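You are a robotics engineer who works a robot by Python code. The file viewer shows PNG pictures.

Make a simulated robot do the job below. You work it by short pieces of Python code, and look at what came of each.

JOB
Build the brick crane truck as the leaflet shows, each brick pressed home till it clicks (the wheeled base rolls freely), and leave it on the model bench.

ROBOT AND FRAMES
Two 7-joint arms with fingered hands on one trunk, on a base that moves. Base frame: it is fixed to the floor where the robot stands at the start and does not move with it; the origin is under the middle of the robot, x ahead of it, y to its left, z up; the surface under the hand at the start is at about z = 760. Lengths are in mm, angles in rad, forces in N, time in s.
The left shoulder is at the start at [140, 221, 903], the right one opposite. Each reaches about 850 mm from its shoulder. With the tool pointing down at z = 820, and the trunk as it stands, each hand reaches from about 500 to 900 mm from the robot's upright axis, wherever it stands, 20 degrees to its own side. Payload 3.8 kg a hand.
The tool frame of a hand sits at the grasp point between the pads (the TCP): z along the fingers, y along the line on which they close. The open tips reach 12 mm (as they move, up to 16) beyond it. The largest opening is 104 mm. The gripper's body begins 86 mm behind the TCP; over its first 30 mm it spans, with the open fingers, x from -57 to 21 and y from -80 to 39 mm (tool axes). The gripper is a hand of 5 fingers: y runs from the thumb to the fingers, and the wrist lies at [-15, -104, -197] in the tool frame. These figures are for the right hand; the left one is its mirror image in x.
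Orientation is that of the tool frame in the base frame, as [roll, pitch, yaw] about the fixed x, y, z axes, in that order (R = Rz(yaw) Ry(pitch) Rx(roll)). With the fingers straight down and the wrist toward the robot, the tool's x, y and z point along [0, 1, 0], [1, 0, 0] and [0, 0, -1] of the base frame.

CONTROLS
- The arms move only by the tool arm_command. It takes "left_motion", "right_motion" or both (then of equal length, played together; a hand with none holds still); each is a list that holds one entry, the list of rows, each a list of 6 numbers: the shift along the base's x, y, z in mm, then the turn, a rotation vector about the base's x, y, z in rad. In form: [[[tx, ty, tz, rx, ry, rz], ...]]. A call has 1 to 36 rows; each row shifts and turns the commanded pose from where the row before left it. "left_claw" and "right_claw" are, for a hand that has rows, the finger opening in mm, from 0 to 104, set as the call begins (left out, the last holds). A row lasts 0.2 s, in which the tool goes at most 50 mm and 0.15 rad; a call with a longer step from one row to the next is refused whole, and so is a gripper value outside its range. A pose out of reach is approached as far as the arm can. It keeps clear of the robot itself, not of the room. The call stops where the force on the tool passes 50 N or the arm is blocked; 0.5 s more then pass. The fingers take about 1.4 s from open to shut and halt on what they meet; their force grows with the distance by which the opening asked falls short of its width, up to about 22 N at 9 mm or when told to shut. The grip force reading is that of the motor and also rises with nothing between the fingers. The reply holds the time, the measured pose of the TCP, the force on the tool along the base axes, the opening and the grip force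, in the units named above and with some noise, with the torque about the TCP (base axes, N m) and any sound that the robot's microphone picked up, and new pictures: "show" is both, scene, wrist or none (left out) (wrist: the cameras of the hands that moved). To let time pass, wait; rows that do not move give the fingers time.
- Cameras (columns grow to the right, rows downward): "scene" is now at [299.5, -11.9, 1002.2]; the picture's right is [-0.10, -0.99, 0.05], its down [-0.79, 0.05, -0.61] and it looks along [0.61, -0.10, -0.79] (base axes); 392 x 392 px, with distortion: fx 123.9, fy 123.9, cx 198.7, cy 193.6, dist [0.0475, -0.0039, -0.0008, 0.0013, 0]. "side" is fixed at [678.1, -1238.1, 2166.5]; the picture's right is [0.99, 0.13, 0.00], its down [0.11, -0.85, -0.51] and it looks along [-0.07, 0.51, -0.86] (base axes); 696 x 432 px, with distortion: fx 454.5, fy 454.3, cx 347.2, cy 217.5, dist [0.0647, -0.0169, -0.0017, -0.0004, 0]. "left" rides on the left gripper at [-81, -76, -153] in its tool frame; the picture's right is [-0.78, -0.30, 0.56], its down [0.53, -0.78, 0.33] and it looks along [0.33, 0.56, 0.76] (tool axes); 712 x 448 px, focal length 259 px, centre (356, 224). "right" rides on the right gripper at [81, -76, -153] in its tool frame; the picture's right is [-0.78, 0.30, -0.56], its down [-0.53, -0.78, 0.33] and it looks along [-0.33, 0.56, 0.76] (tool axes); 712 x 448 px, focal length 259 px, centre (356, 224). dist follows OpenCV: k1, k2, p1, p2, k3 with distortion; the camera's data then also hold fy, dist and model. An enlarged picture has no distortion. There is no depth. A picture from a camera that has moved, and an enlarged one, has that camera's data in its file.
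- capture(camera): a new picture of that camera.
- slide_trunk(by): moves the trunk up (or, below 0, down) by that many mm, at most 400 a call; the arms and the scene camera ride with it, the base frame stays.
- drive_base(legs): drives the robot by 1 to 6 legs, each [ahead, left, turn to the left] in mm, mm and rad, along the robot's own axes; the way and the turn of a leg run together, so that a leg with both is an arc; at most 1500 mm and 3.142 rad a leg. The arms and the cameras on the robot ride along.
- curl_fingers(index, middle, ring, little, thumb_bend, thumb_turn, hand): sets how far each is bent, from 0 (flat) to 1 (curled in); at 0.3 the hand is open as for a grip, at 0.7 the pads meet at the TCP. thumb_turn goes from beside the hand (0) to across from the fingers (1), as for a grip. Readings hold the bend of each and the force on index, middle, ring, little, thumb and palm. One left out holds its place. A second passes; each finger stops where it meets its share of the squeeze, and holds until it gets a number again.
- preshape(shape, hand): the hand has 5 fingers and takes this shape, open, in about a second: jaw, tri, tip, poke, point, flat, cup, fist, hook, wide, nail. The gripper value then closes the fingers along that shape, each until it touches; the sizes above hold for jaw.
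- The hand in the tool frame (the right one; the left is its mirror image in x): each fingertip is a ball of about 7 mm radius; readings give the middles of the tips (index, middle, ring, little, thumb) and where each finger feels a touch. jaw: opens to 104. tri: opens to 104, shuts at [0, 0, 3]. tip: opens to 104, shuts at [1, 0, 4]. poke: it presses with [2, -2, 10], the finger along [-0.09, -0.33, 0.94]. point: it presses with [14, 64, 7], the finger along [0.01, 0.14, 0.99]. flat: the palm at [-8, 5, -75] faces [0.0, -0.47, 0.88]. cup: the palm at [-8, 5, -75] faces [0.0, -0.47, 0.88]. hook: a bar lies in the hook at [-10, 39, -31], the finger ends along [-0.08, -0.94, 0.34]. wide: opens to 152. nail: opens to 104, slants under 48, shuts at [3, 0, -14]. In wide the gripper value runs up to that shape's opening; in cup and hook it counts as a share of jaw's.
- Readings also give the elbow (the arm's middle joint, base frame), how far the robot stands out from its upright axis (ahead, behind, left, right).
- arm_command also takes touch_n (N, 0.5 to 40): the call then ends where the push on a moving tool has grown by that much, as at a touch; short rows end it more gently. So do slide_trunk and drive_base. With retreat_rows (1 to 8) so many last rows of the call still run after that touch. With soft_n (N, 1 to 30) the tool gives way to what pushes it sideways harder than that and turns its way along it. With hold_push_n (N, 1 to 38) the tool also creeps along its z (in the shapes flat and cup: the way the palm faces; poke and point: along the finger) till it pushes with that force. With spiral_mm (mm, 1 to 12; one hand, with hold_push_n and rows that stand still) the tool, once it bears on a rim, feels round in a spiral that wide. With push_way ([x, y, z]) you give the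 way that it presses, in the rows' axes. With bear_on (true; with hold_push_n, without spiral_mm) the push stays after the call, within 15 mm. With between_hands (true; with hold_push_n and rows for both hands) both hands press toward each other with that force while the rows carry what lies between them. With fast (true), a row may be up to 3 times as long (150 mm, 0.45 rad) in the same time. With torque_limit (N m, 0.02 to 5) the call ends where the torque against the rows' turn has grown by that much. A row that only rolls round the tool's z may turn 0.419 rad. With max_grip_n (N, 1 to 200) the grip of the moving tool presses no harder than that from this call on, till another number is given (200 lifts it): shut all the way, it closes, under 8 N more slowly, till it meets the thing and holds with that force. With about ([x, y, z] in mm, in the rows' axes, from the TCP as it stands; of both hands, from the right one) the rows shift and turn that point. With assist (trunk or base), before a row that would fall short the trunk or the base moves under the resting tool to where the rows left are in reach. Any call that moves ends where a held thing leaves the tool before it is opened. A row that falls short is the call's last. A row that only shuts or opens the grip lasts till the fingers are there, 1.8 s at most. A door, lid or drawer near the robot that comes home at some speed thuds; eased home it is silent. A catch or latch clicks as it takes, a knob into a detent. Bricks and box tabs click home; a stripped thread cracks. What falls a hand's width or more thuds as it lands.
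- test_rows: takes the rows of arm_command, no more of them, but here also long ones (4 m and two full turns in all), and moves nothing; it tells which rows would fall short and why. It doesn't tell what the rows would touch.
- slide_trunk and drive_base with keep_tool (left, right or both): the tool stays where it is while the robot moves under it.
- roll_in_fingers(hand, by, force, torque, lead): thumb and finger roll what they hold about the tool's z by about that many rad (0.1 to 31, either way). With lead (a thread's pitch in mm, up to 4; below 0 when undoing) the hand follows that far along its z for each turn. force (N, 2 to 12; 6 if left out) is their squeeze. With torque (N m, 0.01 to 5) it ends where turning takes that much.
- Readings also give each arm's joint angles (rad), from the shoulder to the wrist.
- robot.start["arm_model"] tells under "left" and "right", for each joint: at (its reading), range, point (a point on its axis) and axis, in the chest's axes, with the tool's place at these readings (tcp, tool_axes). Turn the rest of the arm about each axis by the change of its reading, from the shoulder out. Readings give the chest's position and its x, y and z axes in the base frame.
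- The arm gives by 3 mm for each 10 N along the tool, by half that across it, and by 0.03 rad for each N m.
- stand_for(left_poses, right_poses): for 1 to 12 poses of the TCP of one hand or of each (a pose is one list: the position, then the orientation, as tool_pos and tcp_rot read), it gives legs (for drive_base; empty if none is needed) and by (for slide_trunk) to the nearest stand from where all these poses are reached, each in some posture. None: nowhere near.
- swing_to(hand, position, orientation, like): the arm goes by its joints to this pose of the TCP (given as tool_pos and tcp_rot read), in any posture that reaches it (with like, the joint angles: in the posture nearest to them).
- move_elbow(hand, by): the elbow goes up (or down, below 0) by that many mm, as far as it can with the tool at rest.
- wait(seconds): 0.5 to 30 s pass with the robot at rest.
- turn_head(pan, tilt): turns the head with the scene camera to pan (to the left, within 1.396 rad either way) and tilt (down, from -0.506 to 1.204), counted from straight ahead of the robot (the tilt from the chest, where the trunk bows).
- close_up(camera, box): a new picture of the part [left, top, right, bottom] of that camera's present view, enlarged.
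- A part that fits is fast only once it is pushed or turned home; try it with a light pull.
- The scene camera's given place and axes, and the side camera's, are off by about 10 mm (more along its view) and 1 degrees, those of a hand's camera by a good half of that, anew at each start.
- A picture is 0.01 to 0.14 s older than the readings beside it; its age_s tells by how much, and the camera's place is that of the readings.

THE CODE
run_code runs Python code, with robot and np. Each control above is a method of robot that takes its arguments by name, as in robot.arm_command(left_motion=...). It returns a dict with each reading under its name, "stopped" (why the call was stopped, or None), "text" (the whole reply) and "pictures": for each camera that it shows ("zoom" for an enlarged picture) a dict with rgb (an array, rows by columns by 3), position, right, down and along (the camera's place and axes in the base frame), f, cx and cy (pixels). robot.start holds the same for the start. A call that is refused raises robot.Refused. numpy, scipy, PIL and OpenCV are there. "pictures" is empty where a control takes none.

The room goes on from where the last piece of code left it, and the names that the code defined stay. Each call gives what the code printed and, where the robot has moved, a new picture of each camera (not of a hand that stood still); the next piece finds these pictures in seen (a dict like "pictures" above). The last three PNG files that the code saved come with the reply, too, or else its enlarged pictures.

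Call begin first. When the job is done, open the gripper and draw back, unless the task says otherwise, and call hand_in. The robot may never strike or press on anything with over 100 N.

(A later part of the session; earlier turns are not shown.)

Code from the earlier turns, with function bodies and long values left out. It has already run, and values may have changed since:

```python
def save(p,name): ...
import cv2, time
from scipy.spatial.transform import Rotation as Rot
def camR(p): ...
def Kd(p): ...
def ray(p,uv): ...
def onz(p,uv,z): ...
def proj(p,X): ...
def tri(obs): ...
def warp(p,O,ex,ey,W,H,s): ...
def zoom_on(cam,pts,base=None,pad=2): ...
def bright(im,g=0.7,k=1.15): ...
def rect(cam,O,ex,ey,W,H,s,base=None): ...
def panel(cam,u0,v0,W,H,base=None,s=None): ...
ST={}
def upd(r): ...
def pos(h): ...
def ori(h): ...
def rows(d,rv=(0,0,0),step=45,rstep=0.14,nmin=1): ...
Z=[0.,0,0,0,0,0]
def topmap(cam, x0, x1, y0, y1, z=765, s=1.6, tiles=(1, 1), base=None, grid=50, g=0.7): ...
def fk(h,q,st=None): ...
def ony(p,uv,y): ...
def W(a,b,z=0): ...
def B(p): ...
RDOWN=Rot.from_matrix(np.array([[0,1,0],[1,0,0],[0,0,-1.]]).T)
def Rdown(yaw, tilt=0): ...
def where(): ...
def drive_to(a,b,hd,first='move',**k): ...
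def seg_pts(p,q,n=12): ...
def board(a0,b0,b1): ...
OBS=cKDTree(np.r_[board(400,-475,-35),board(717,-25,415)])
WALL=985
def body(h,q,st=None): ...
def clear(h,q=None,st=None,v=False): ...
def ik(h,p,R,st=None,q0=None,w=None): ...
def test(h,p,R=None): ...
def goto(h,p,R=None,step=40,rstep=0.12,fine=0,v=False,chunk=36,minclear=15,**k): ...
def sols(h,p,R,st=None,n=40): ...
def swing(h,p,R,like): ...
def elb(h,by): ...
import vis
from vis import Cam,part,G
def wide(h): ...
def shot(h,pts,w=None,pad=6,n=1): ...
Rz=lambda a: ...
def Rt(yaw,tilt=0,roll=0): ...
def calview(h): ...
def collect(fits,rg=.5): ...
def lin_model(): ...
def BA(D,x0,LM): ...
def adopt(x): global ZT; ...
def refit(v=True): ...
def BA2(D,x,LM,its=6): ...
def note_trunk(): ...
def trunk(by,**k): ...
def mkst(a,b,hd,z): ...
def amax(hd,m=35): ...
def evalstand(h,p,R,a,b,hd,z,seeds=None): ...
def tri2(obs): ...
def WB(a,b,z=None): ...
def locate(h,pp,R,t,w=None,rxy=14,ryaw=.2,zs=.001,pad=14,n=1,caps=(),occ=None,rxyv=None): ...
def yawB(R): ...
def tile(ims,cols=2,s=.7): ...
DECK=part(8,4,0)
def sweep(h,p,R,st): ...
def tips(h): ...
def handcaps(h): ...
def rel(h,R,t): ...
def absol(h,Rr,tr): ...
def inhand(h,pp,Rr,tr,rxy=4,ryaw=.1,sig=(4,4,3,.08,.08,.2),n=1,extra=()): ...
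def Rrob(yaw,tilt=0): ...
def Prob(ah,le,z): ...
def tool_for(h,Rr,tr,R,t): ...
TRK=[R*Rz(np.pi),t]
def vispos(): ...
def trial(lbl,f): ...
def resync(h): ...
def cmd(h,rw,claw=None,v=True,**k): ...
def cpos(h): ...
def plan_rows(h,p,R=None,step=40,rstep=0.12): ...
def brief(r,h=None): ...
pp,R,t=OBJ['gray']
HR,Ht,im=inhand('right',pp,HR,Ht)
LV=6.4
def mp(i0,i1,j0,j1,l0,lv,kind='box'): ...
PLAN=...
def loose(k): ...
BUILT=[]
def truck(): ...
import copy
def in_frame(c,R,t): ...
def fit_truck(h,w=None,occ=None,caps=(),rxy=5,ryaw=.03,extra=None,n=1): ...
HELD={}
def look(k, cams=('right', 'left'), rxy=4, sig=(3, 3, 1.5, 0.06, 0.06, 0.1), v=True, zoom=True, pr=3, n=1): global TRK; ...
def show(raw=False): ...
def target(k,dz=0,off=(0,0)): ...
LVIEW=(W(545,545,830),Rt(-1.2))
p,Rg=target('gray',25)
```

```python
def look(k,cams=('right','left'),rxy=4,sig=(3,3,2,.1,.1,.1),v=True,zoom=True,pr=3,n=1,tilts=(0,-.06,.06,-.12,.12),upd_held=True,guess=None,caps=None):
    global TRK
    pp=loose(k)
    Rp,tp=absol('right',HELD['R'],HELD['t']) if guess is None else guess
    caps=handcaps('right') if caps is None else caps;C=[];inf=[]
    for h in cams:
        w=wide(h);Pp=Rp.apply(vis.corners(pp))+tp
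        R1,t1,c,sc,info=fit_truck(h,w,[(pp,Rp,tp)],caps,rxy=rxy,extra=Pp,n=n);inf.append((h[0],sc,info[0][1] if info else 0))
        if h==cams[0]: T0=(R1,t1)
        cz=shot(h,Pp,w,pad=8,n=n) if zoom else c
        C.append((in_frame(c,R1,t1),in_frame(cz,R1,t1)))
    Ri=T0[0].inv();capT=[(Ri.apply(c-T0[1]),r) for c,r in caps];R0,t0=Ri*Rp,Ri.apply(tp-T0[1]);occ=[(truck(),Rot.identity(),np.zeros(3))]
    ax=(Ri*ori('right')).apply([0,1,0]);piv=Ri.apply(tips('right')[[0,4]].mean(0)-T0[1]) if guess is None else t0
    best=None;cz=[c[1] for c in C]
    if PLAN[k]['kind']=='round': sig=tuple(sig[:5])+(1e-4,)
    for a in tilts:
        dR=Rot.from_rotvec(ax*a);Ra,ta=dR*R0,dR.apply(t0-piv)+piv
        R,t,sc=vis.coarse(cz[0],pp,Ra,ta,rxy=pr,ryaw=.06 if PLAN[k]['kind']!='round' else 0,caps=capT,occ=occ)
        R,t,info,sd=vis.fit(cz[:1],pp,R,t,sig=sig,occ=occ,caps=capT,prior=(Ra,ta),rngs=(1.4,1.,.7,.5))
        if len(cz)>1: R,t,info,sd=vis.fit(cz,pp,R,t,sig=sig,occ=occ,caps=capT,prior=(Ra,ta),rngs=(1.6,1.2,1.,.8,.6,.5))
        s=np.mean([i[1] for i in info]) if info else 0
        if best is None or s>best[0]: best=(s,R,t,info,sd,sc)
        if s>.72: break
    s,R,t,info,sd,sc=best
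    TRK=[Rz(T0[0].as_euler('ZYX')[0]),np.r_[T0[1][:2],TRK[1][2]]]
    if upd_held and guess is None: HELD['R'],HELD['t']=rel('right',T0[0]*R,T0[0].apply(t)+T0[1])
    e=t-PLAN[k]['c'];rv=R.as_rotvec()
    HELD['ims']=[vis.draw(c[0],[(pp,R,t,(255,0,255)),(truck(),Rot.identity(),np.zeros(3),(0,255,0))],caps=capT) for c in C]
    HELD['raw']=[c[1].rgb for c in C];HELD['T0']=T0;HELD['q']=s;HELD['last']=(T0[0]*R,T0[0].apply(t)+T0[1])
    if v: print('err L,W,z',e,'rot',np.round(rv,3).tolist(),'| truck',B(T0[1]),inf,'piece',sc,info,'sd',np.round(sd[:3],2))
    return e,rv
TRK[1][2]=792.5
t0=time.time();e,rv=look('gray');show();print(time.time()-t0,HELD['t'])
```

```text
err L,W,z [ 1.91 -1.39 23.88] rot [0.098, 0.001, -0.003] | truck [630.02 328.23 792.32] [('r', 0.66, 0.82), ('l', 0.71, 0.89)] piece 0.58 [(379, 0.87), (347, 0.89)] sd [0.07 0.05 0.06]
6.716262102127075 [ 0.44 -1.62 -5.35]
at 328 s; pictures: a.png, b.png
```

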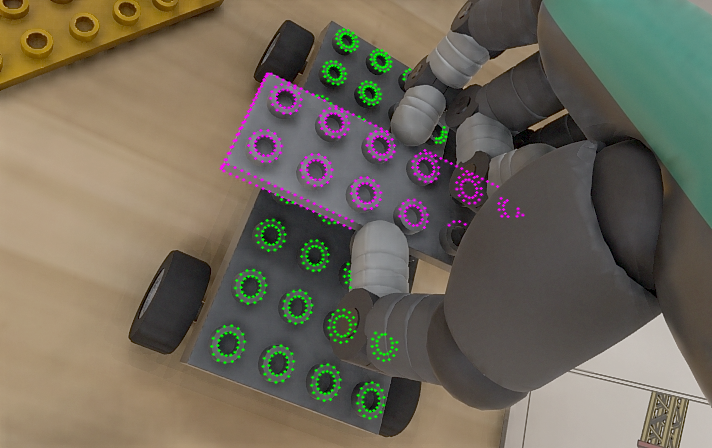

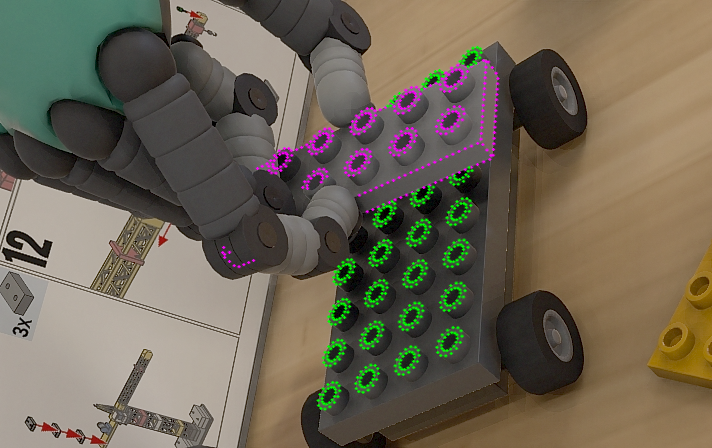

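```python
print((HELD['R']*Rot.from_euler('y',np.pi)).as_rotvec(),(HELD['R']).as_matrix())
def nudge(e,rv,dz_to,gain=1.,lat=1.,step=6,**k):
    # move the held piece so that its error is taken out and it stands dz_to above its seat
    R,t=HELD['T0'];pc=HELD['last'][1];dR=Rot.from_rotvec(R.apply(-np.array(rv)*gain))
    d=R.apply([-e[0]*lat,-e[1]*lat,dz_to-e[2]]);pn=dR.apply(pos('right')-pc)+pc+d
    return cmd('right',rows(pn-pos('right')+(pos('right')-cpos('right'))*.6,dR.as_rotvec(),step=step,rstep=.04)+[Z,Z],v=False,**k)
nudge(e,rv,15);e,rv=look('gray')
nudge(e,rv,9);e,rv=look('gray');show()
```

```text
[-0.17 -0.13  1.55] [[-0.02 -0.98  0.19]
 [-1.    0.02 -0.02]
 [ 0.02 -0.19 -0.98]]
err L,W,z [ 0.57 -2.93 18.54] rot [0.046, 0.003, 0.004] | truck [630.69 328.43 793.67] [('r', 0.61, 0.78), ('l', 0.69, 0.86)] piece 0.59 [(385, 0.87), (348, 0.9)] sd [0.07 0.05 0.06]
err L,W,z [ 1.02 -3.13 18.39] rot [0.045, 0.002, 0.004] | truck [629.43 328.07 792.  ] [('r', 0.62, 0.78), ('l', 0.69, 0.85)] piece 0.59 [(384, 0.86), (342, 0.89)] sd [0.07 0.05 0.06]
at 330 s; pictures: scene, right, side, a.png, b.png
```

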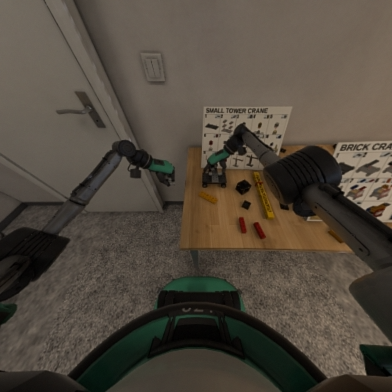

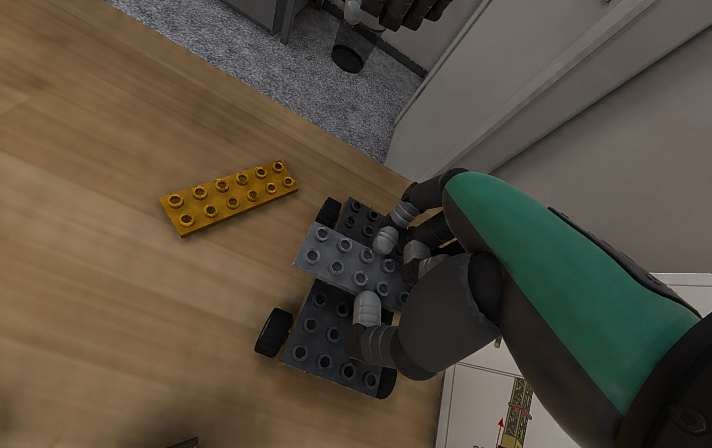

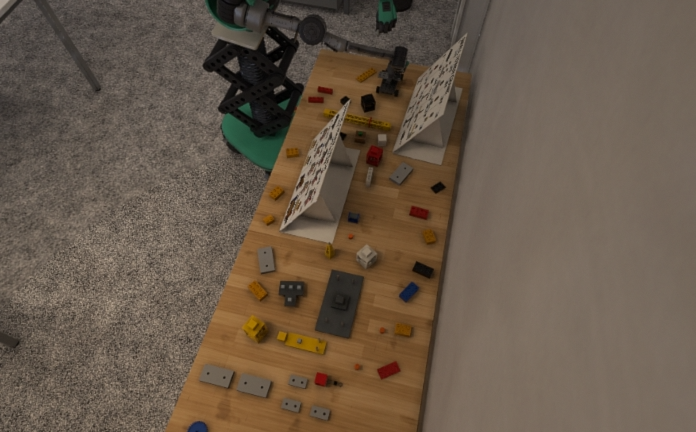

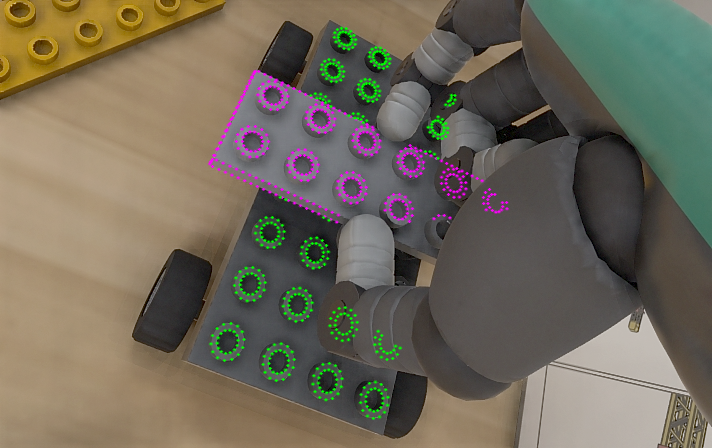

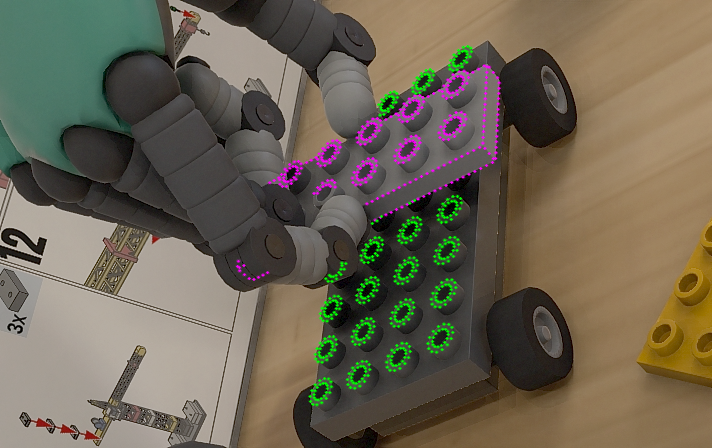

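```python
print(ST['right_joint angles'],[l for l in ST['text'].split('\n') if 'reach' in l])
resync('right')
cmd('right',rows([0,0,12]),v=False)
trunk(-90,keep_tool='both')
print(ST['right_joint angles'],ST['left_joint angles'],clear('right',v=True),clear('left',v=True),B(ST['left_elbow']),B(ST['right_elbow']))
resync('right');resync('left')
e,rv=look('gray');show()
```

```text
[1.447, -0.019, -0.55, 0.161, 1.168, -1.499, -1.452] ['right hand out of reach, approached as far as the arm can: row 1 (row 1: the arm is stretched; short by 4.0 mm and 0.017 rad)']
trunk 1037.7 stop: None clear -39 8
[1.377, 0.199, -0.499, 1.007, 1.227, -1.791, -0.963] [1.025, 0.656, -0.456, 1.833, 1.321, -1.576, -0.485] {'upper': 33, 'elbow': 8, 'fore': 41, 'wrist': 104, 'palm': 74, 'cam': 121, 'fing': 48} {'upper': -14, 'elbow': -39, 'fore': -6, 'wrist': 138, 'palm': 209, 'cam': 122, 'fing': 156} [273.53 794.36 866.5 ] [366.88 141.25 912.2 ]
err L,W,z [ 0.73 -3.63 30.33] rot [0.068, 0.004, 0.005] | truck [630.59 326.75 793.42] [('r', 0.6, 0.81), ('l', 0.76, 0.93)] piece 0.55 [(373, 0.89), (355, 0.93)] sd [0.07 0.05 0.06]
at 332 s; pictures: scene, right, side, a.png, b.png
```

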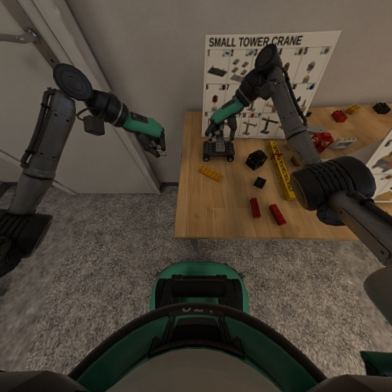

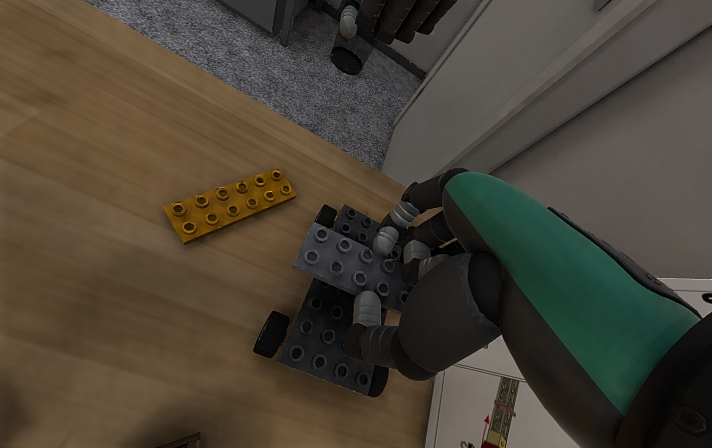

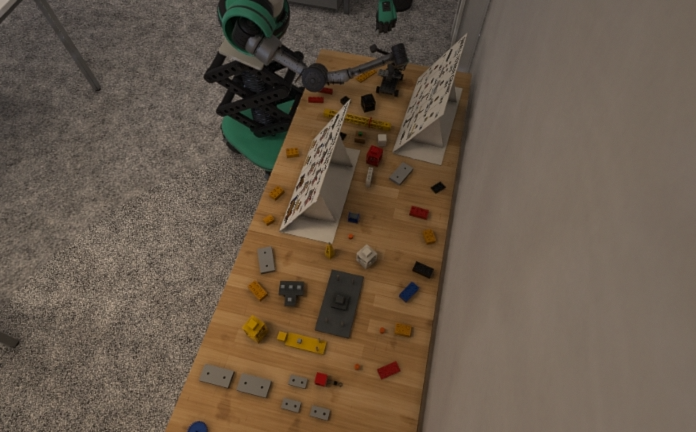

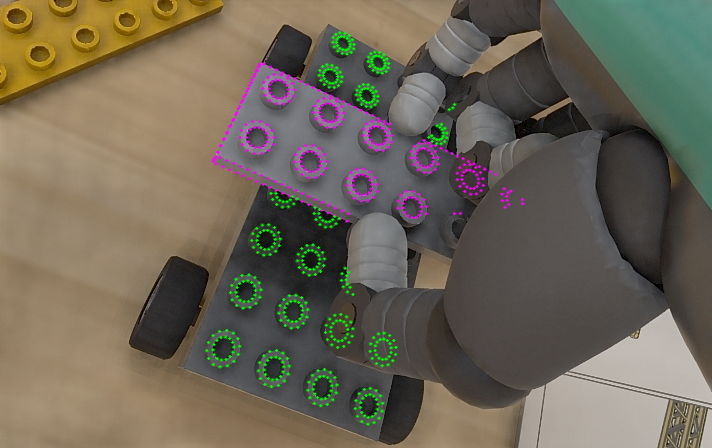

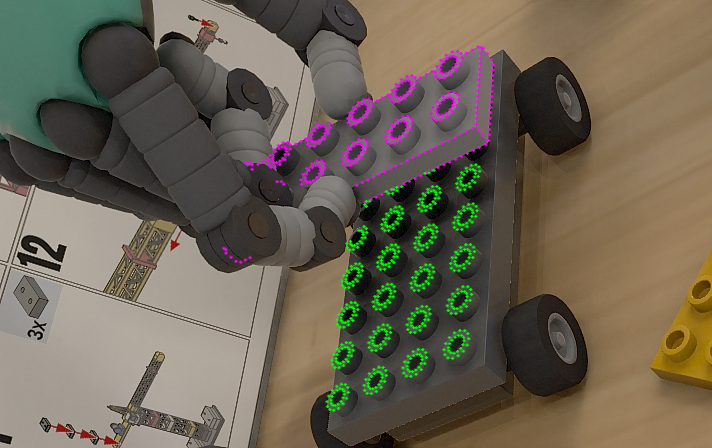

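```python
def clear(h,q=None,st=None,v=False):
    q=ST[h+'_joint angles'] if q is None else q
    out={}
    for k,(P,r) in body(h,q,st).items():
        Pb=B(P);d=OBS.query(Pb)[0].min()-r
        d=min(d,(WALL-Pb[:,0]).min()-r)
        if k not in('fing','palm'):
            m=(Pb[:,0]>292-r)&(Pb[:,1]<480+r)
            if m.any(): d=min(d,(Pb[m,2]-r-np.where(Pb[m,0]>480,830,795)).min())
        out[k]=int(d)
    return out if v else min(out.values())
def nudge(e,rv,dz_to,gain=1.,lat=1.,step=6,**k):
    R,t=HELD['T0'];pc=HELD['last'][1];dR=Rot.from_rotvec(R.apply(-np.array(rv)*gain))
    d=R.apply([-e[0]*lat,-e[1]*lat,dz_to-e[2]]);pn=dR.apply(pos('right')-pc)+pc+d
    r=cmd('right',rows(pn-pos('right')+(pos('right')-cpos('right'))*.6,dR.as_rotvec(),step=step,rstep=.04)+[Z,Z],v=False,**k)
    if r['stopped'] or 'out of reach' in r['text']: brief(r,'right')
    return r
nudge(e,rv,15);e,rv=look('gray')
nudge(e,rv,9);e,rv=look('gray');show();print(clear('right',v=True),HELD['t'])
```

```text
err L,W,z [-0.43  0.08 15.5 ] rot [0.011, 0.0, -0.005] | truck [630.52 327.26 792.35] [('r', 0.63, 0.81), ('l', 0.68, 0.87)] piece 0.63 [(387, 0.87), (368, 0.9)] sd [0.07 0.05 0.05]
err L,W,z [0.67 0.57 8.61] rot [0.005, -0.0, 0.002] | truck [629.8  328.07 791.21] [('r', 0.58, 0.82), ('l', 0.67, 0.81)] piece 0.57 [(394, 0.85), (356, 0.91)] sd [0.07 0.05 0.06]
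{'upper': 88, 'elbow': 63, 'fore': 80, 'wrist': 76, 'palm': 54, 'cam': 104, 'fing': 34} [ 1.55 -1.5  -3.83]
at 334 s; pictures: scene, right, side, a.png, b.png
```

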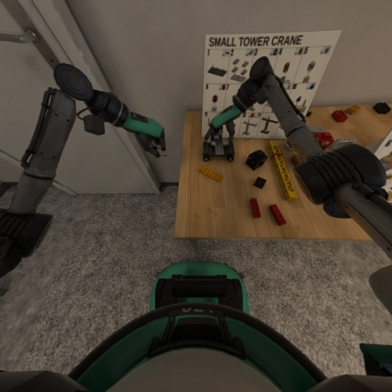

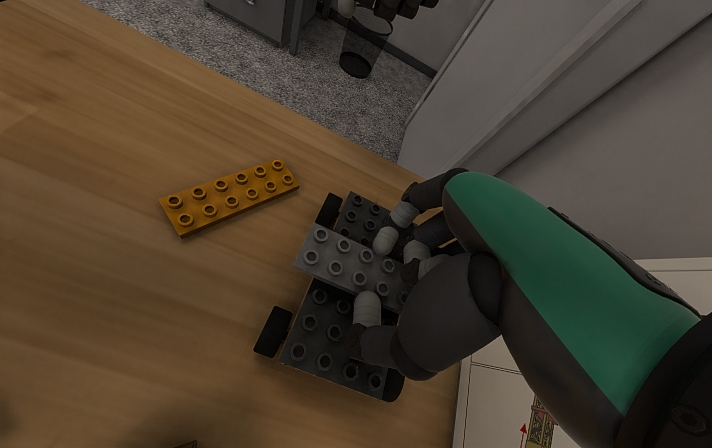

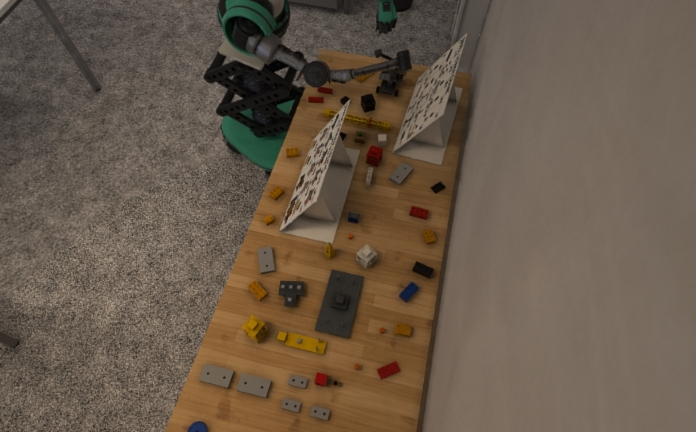

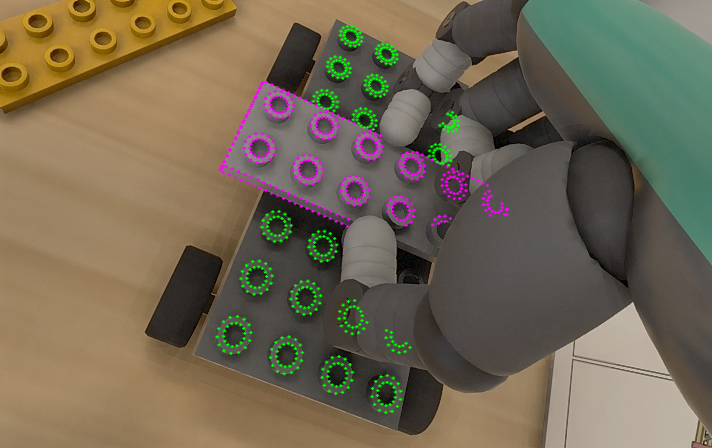

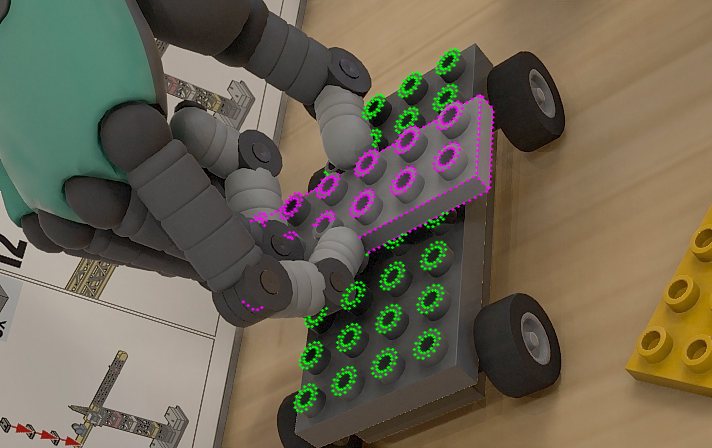

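```python
r=cmd('right',rows([0,0,-9],step=1),touch_n=2)
e,rv=look('gray');show(True)
```

```text
right t 336.4 B [631.47 328.33 790.9 ] F [-0.3, 0.1, 0.9] M [-0.03, -0.03, -0.02] open 26.0 ff [7.8, 0.0, 0.0, 0.1, 7.9, 0.0] stop: stopped in row 7 (right hand): the force on the tool changed by as much as was asked; the commanded pose now lies on the row's line, as far along as the tool got
err L,W,z [0.49 1.22 4.25] rot [0.0, 0.0, 0.001] | truck [629.77 328.13 792.19] [('r', 0.62, 0.83), ('l', 0.66, 0.85)] piece 0.62 [(393, 0.87), (359, 0.91)] sd [0.07 0.05 0.06]
at 336 s; pictures: scene, right, side, a.png, b.png, c.png
```

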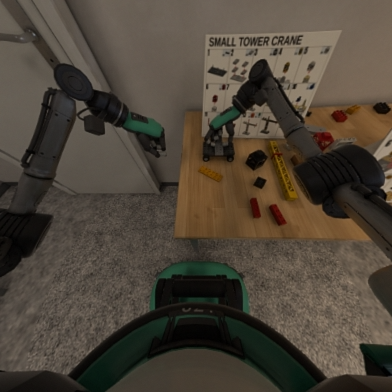

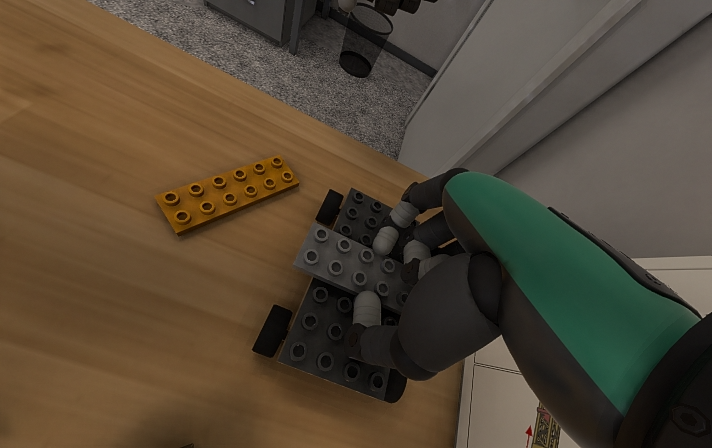

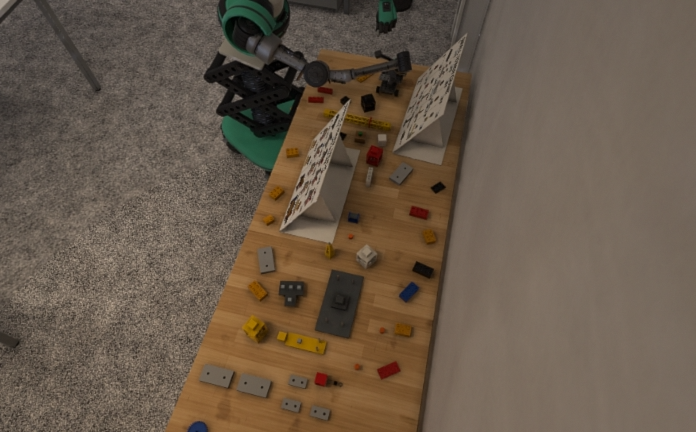

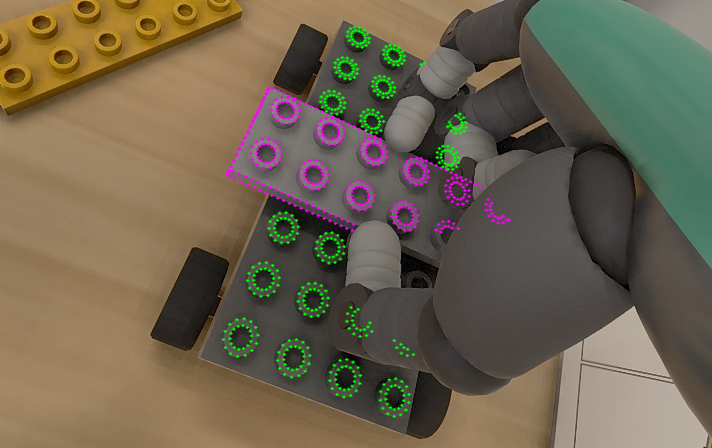

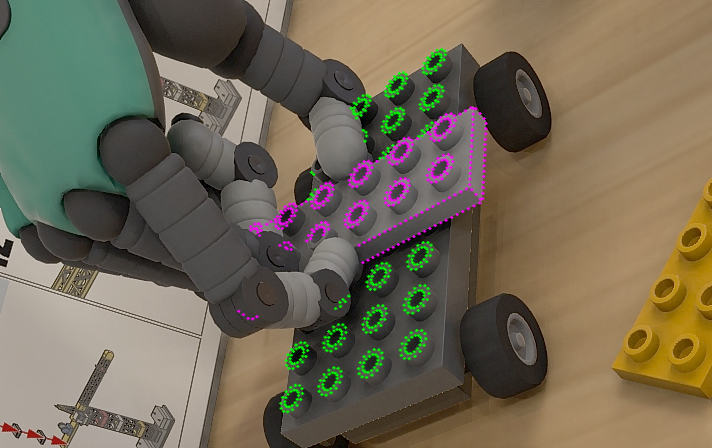

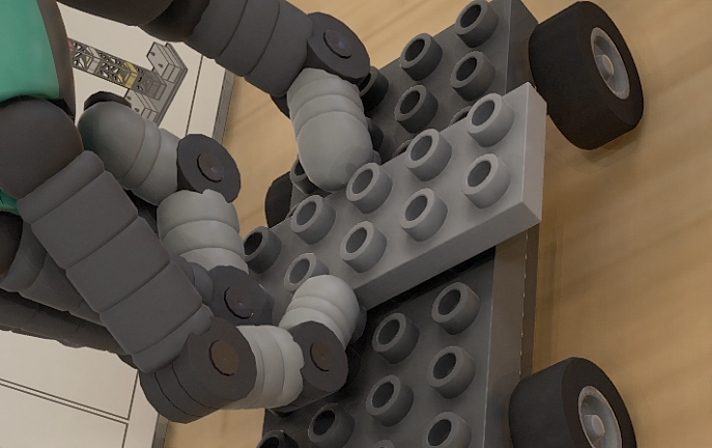

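```python
r=cmd('right',[Z]*8,hold_push_n=5,push_way=[0,0,-1])
e,rv=look('gray');show()
```

```text
right t 338.1 B [631.74 328.57 790.6 ] F [-1.2, 0.1, 4.3] M [0.0, 0.01, 0.06] open 26.4 ff [8.9, 0.1, 0.0, 0.0, 9.1, 0.1] stop: 
err L,W,z [0.38 1.28 4.23] rot [-0.0, -0.004, -0.007] | truck [629.73 328.3  792.22] [('r', 0.62, 0.84), ('l', 0.7, 0.87)] piece 0.62 [(390, 0.87), (363, 0.92)] sd [0.07 0.05 0.06]
at 338 s; pictures: scene, side, a.png, b.png
```

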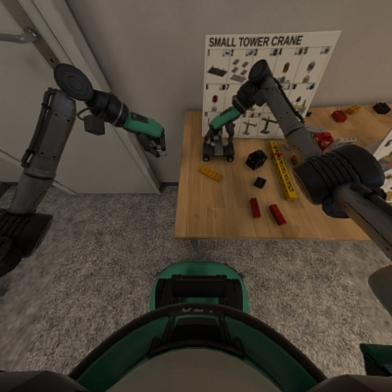

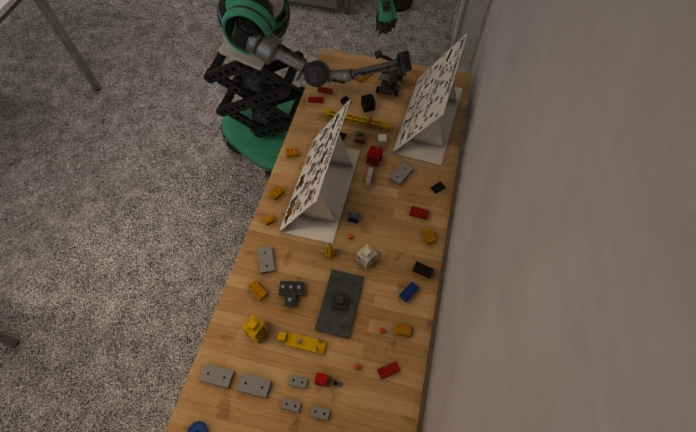

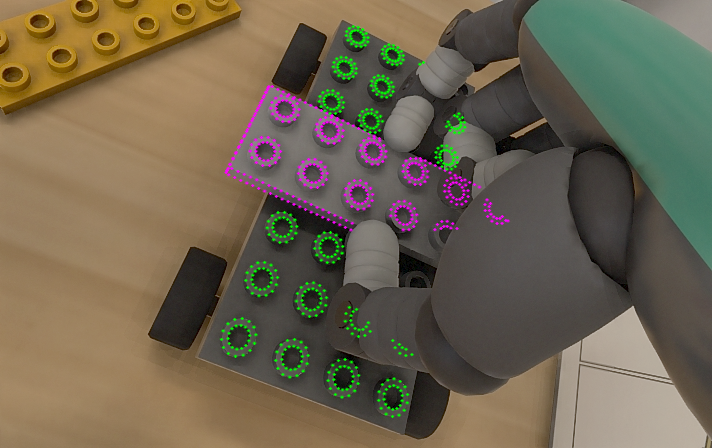

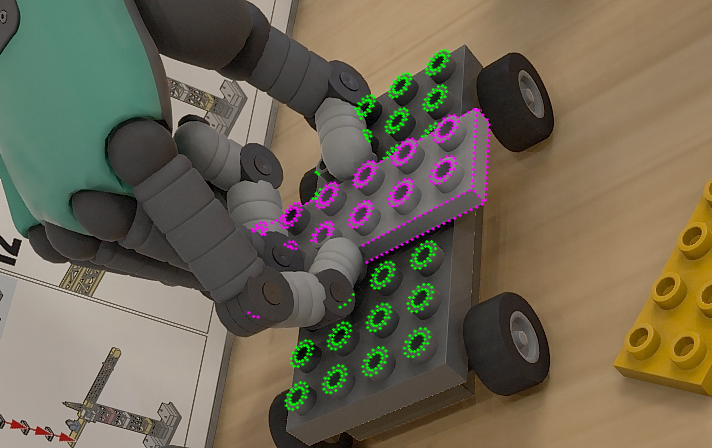

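```python
d=TRK[0].apply([-e[0],-e[1],0])
r=cmd('right',rows(d,nmin=4)+[Z]*4,hold_push_n=3,push_way=[0,0,-1])
e,rv=look('gray');show()
```

```text
right t 339.9 B [630.52 330.93 790.4 ] F [1.5, 0.2, 4.2] M [-0.01, 0.02, 0.01] open 26.0 ff [8.4, 0.0, 0.0, 0.1, 8.4, 0.0] stop: 
err L,W,z [-0.02 -0.03  3.65] rot [-0.001, -0.001, -0.001] | truck [630.79 327.42 792.9 ] [('r', 0.56, 0.8), ('l', 0.64, 0.86)] piece 0.64 [(368, 0.88), (373, 0.9)] sd [0.07 0.05 0.06]
at 340 s; pictures: scene, side, a.png, b.png
```

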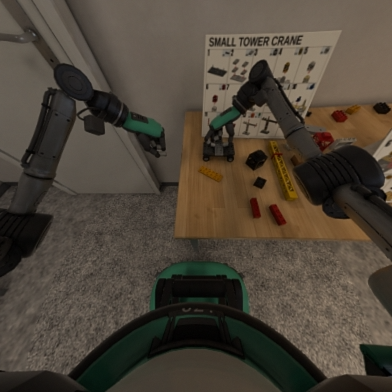

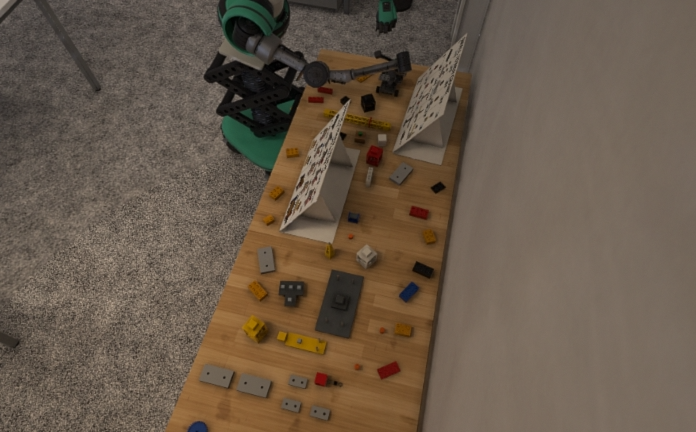

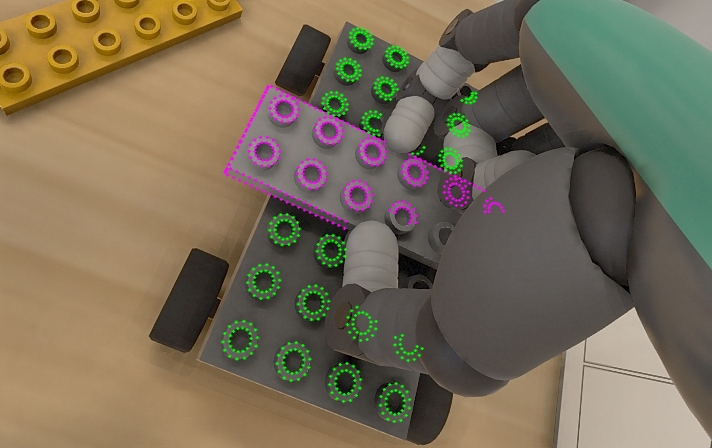

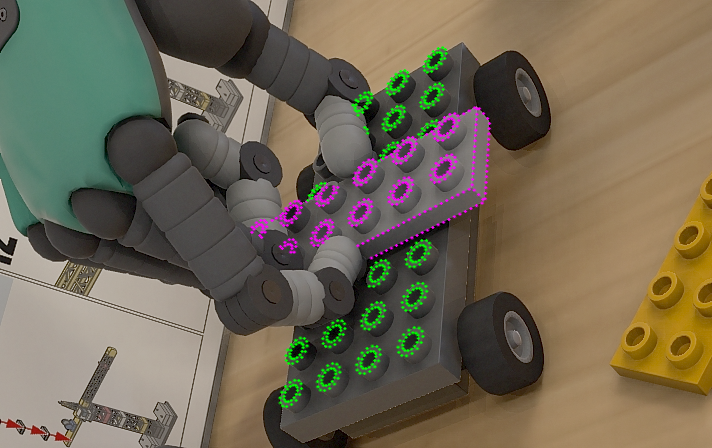

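```python
r=cmd('right',[Z]*10,hold_push_n=12,push_way=[0,0,-1])
e,rv=look('gray');show()
```

```text
right t 342.4 B [630.88 330.47 788.6 ] F [1.7, -1.0, 11.5] M [0.09, -0.07, -0.01] open 27.6 ff [14.8, 0.0, 0.1, 0.0, 11.1, 0.1] stop: 
err L,W,z [ 0.02 -0.04  3.38] rot [-0.001, 0.007, 0.0] | truck [630.39 329.34 793.02] [('r', 0.55, 0.8), ('l', 0.59, 0.86)] piece 0.62 [(386, 0.89), (370, 0.9)] sd [0.07 0.05 0.06]
at 342 s; pictures: scene, side, a.png, b.png
```

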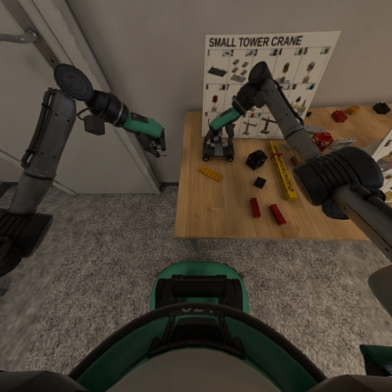

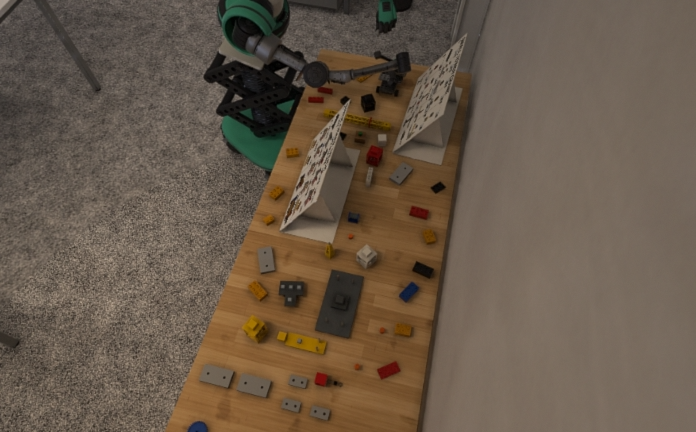

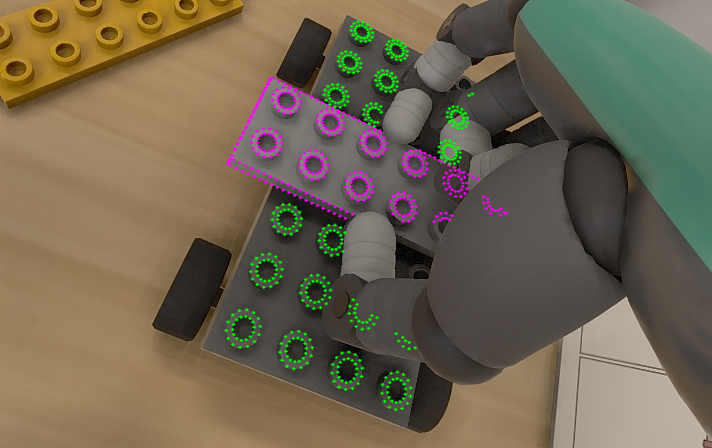

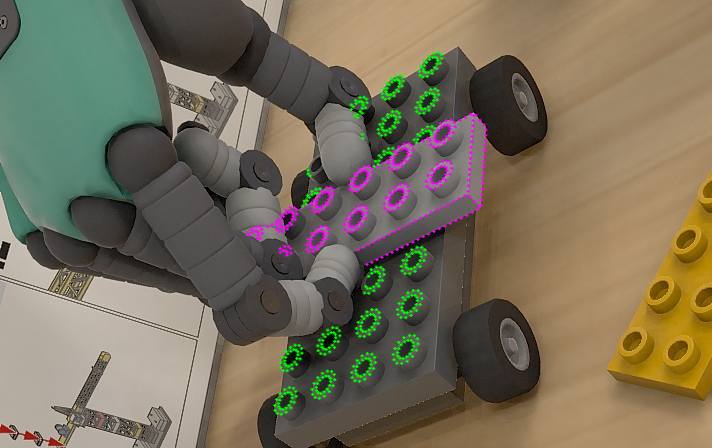

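```python
r=cmd('right',[Z]*6,hold_push_n=2,push_way=[0,0,-1])
r=cmd('right',[Z]*3,claw=40)
r=cmd('right',rows([0,0,45],step=8))
def seat(k,cams=('right','left'),dz=0,**kw):
    R,t=TRK;g=(R,R.apply(PLAN[k]['c']+[0,0,dz])+t)
    return look(k,cams,guess=g,sig=(2,2,3,.05,.05,.05),tilts=(0,),pr=2,**kw)
e,rv=seat('gray',dz=3)
r=upd(robot.preshape(shape='poke',hand='right'));print(r['right_fingertips'],r['right_bend'])
show()
```

```text
right t 343.8 B [629.79 328.82 789.3 ] F [1.6, -0.6, 3.0] M [0.01, 0.0, -0.01] open 25.8 ff [9.1, 0.1, 0.0, 0.1, 8.3, 0.1] stop: 
right t 345.7 B [629.14 329.14 789.9 ] F [-2.6, 0.3, 1.0] M [0.0, -0.05, 0.03] open 42.0 ff [1.4, 0.1, 0.1, 0.0, 0.0, 0.0] stop: 
right t 347.5 B [629.68 329.61 834.6 ] F [0.2, 0.3, -0.2] M [0.0, -0.01, 0.02] open 40.6 ff [0.0, 0.0, 0.0, 0.1, 0.0, 0.1] stop: 
err L,W,z [-0.01 -0.02  3.41] rot [-0.001, 0.005, 0.0] | truck [631.62 331.78 793.3 ] [('r', 0.61, 0.9), ('l', 0.68, 0.93)] piece 0.54 [(380, 1.0), (494, 0.98)] sd [0.05 0.04 0.04]
[[1.0, 7.0, 5.4], [-9.5, -3.0, -42.9], [-25.2, -7.0, -52.3], [-39.1, -8.0, -55.4], [11.4, 1.1, -36.8]] [0.66, 0.9, 0.93, 0.91, 1.0, 0.94]
at 349 s; pictures: scene, right, side, a.png, b.png
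```

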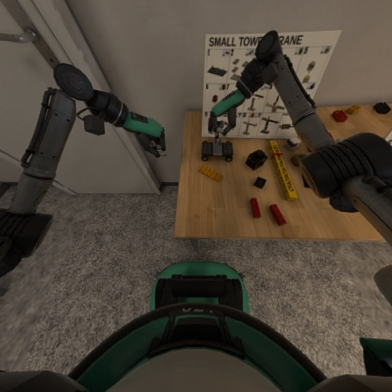

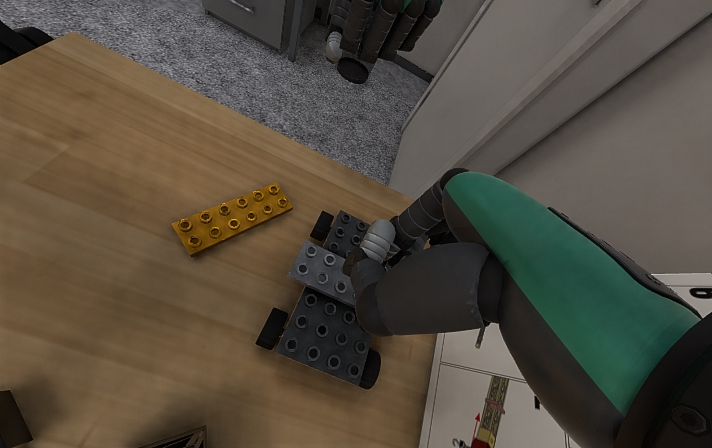

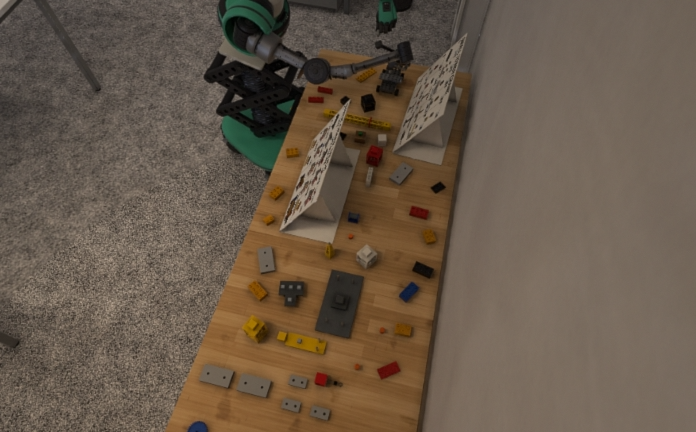

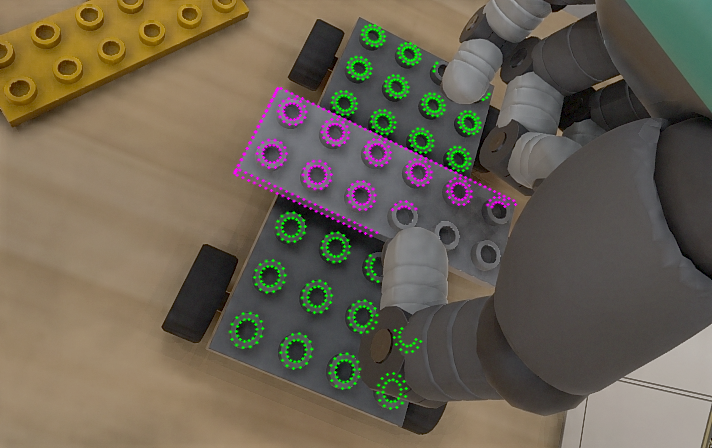

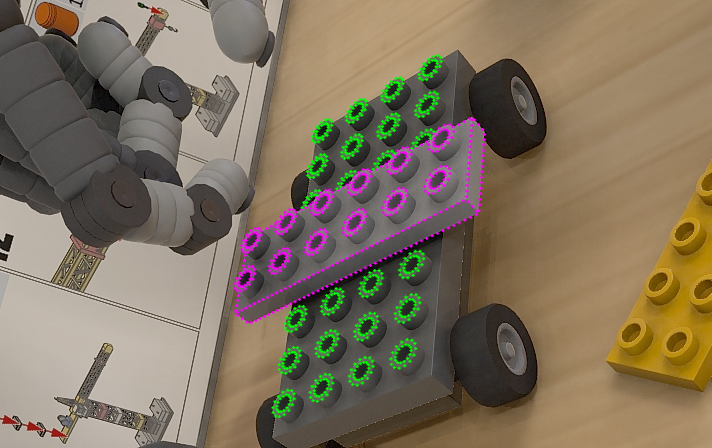

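```python
def poke_pose(h,X,yaw,tilt=-0.22):
    sx=1 if h=='right' else -1
    Rg=Rt(yaw,tilt);tip=np.array([1.3*sx,5.8,4.7])
    return np.array(X)-Rg.apply(tip),Rg
def top(k,off=(0,0),dz=0):
    R,t=TRK;return R.apply(PLAN[k]['c']+[off[0],off[1],PLAN[k]['lv']*LV+dz])+t
p,Rg=poke_pose('right',top('gray',dz=3.4+7.5),0.2)
goto('right',p+[0,0,45],Rg,v=True,chunk=4)
print(clear('right',v=True),ST['right_fingertips'][0])
goto('right',p+[0,0,10],Rg,step=15,v=True)
r=cmd('right',rows([0,0,-14],step=1.5),touch_n=3)
print('tip',TRK[0].inv().apply(tips('right')[0]-TRK[1]))
for f in (10,18,26):
    r=cmd('right',[Z]*8,hold_push_n=f,push_way=[0,0,-1]);print('tip',TRK[0].inv().apply(tips('right')[0]-TRK[1]),r['right_fingertips'][0])
    e,rv=seat('gray',cams=('left',),dz=2)
    if e[2]<.6:break
show(True)
```

```text
{'upper': 34, 'elbow': 9, 'fore': 42, 'wrist': 144, 'palm': 115, 'cam': 135, 'fing': 55}
Traceback (most recent call last):
  File "code63", line 9, in <module>
    goto('right',p+[0,0,45],Rg,v=True,chunk=4)
    ~~~~^^^^^^^^^^^^^^^^^^^^^^^^^^^^^^^^^^^^^^
  File "code17", line 12, in goto
    if rw and clear(h)<minclear: print(clear(h,v=True)); raise RuntimeError('clearance')
                                                         ^^^^^^^^^^^^^^^^^^^^^^^^^^^^^^^
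RuntimeError: clearance
at 352 s; pictures: scene, right, side
```

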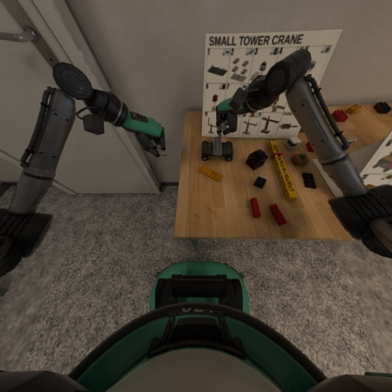

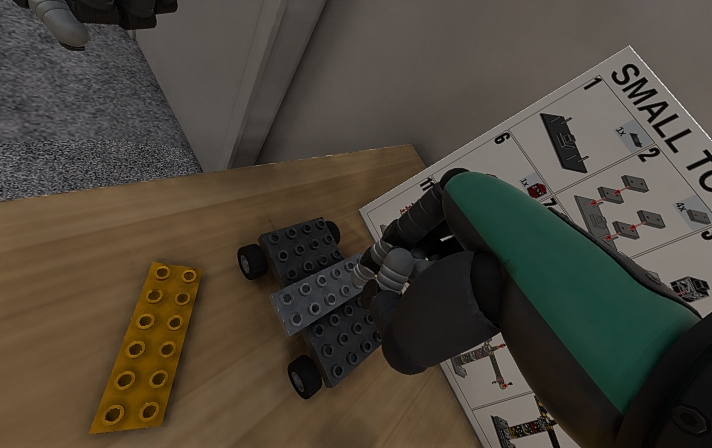

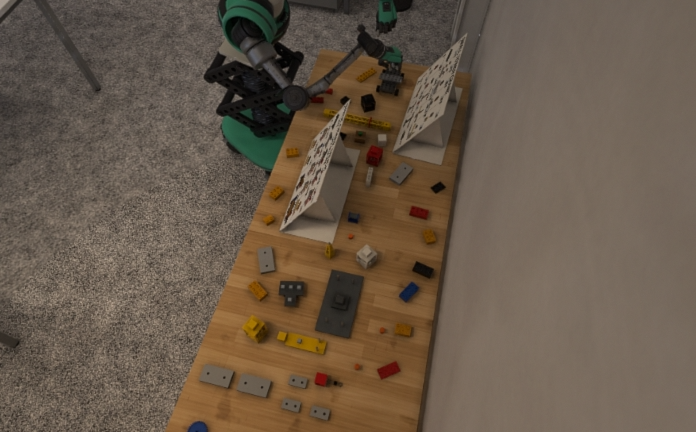

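```python
trunk(110,keep_tool='both');resync('right');resync('left')
goto('right',p+[0,0,45],Rg,v=True,chunk=4)
print(clear('right',v=True),ST['right_fingertips'][0])
goto('right',p+[0,0,10],Rg,step=15,v=True)
r=cmd('right',rows([0,0,-14],step=1.5),touch_n=3)
print('tip',TRK[0].inv().apply(tips('right')[0]-TRK[1]))
for f in (10,18,26):
    r=cmd('right',[Z]*8,hold_push_n=f,push_way=[0,0,-1]);print('tip',TRK[0].inv().apply(tips('right')[0]-TRK[1]),r['right_fingertips'][0])
    e,rv=seat('gray',cams=('left',),dz=2)
    if e[2]<.6:break
show(True)
```

```text
trunk 1158.5 stop: None clear 157 55
right at [624.99 329.3  858.1 ] err 0.36 0.0054 clear 76 q [0.808, 0.445, -0.761, 1.677, 0.304, -1.138, 0.618]
{'upper': 108, 'elbow': 83, 'fore': 123, 'wrist': 139, 'palm': 139, 'cam': 130, 'fing': 76} [2.2, -0.2, 2.4]
right at [624.99 329.3  822.6 ] err 0.63 0.0036 clear 59 q [0.759, 0.438, -0.778, 1.627, 0.264, -1.051, 0.621]
right t 359.1 B [624.99 330.01 813.4 ] F [0.3, 0.4, 1.7] M [0.0, 0.0, -0.02] open 0.0 ff [1.8, 0.1, 0.0, 0.1, 0.1, 0.1] stop: stopped in row 10 (right hand): the force on the tool changed by as much as was asked; the commanded pose now lies on the row's line, as far along as the tool got
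tip [-0.23 -6.76 18.52]
right t 361.4 B [625.61 330.69 812.7 ] F [2.9, -0.3, 9.3] M [0.06, -0.07, 0.01] open 0.0 ff [10.8, 0.1, 0.0, 0.0, 0.0, 0.1] stop: 
tip [-1.27 -4.79 16.71] [2.2, 0.9, 3.8]
err L,W,z [0.43 0.36 2.96] rot [0.002, -0.013, 0.004] | truck [631.24 332.35 792.59] [('l', 0.72, 0.95)] piece 0.69 [(423, 0.96)] sd [0.71 0.59 0.52]
right t 363.3 B [628.88 331.12 808.9 ] F [6.0, -1.4, 17.4] M [0.06, 0.03, -0.06] open 0.0 ff [27.7, 0.0, 0.1, 0.1, 0.1, 0.0] stop: 
tip [-1.85 -8.95 14.11] [4.6, -6.1, 0.9]
err L,W,z [0.62 0.24 1.36] rot [0.047, -0.008, -0.003] | truck [630.96 333.14 793.15] [('l', 0.73, 0.96)] piece 0.29 [(392, 0.79)] sd [0.78 0.61 0.57]
right t 365.5 B [628.72 330.8  806.9 ] F [5.4, -0.6, 26.2] M [0.15, 0.02, 0.07] open 0.0 ff [42.0, 0.0, 0.0, 0.0, 0.0, 0.1] stop: 
   > heard: click
tip [ 0.73 -8.05 12.69] [3.0, -5.6, 0.4]
err L,W,z [-0.13 -0.15  0.35] rot [-0.0, -0.005, -0.001] | truck [630.4  333.   793.13] [('l', 0.74, 0.96)] piece 0.73 [(406, 0.93)] sd [0.7  0.59 0.52]
at 366 s; pictures: scene, right, side, a.png, c.png
```

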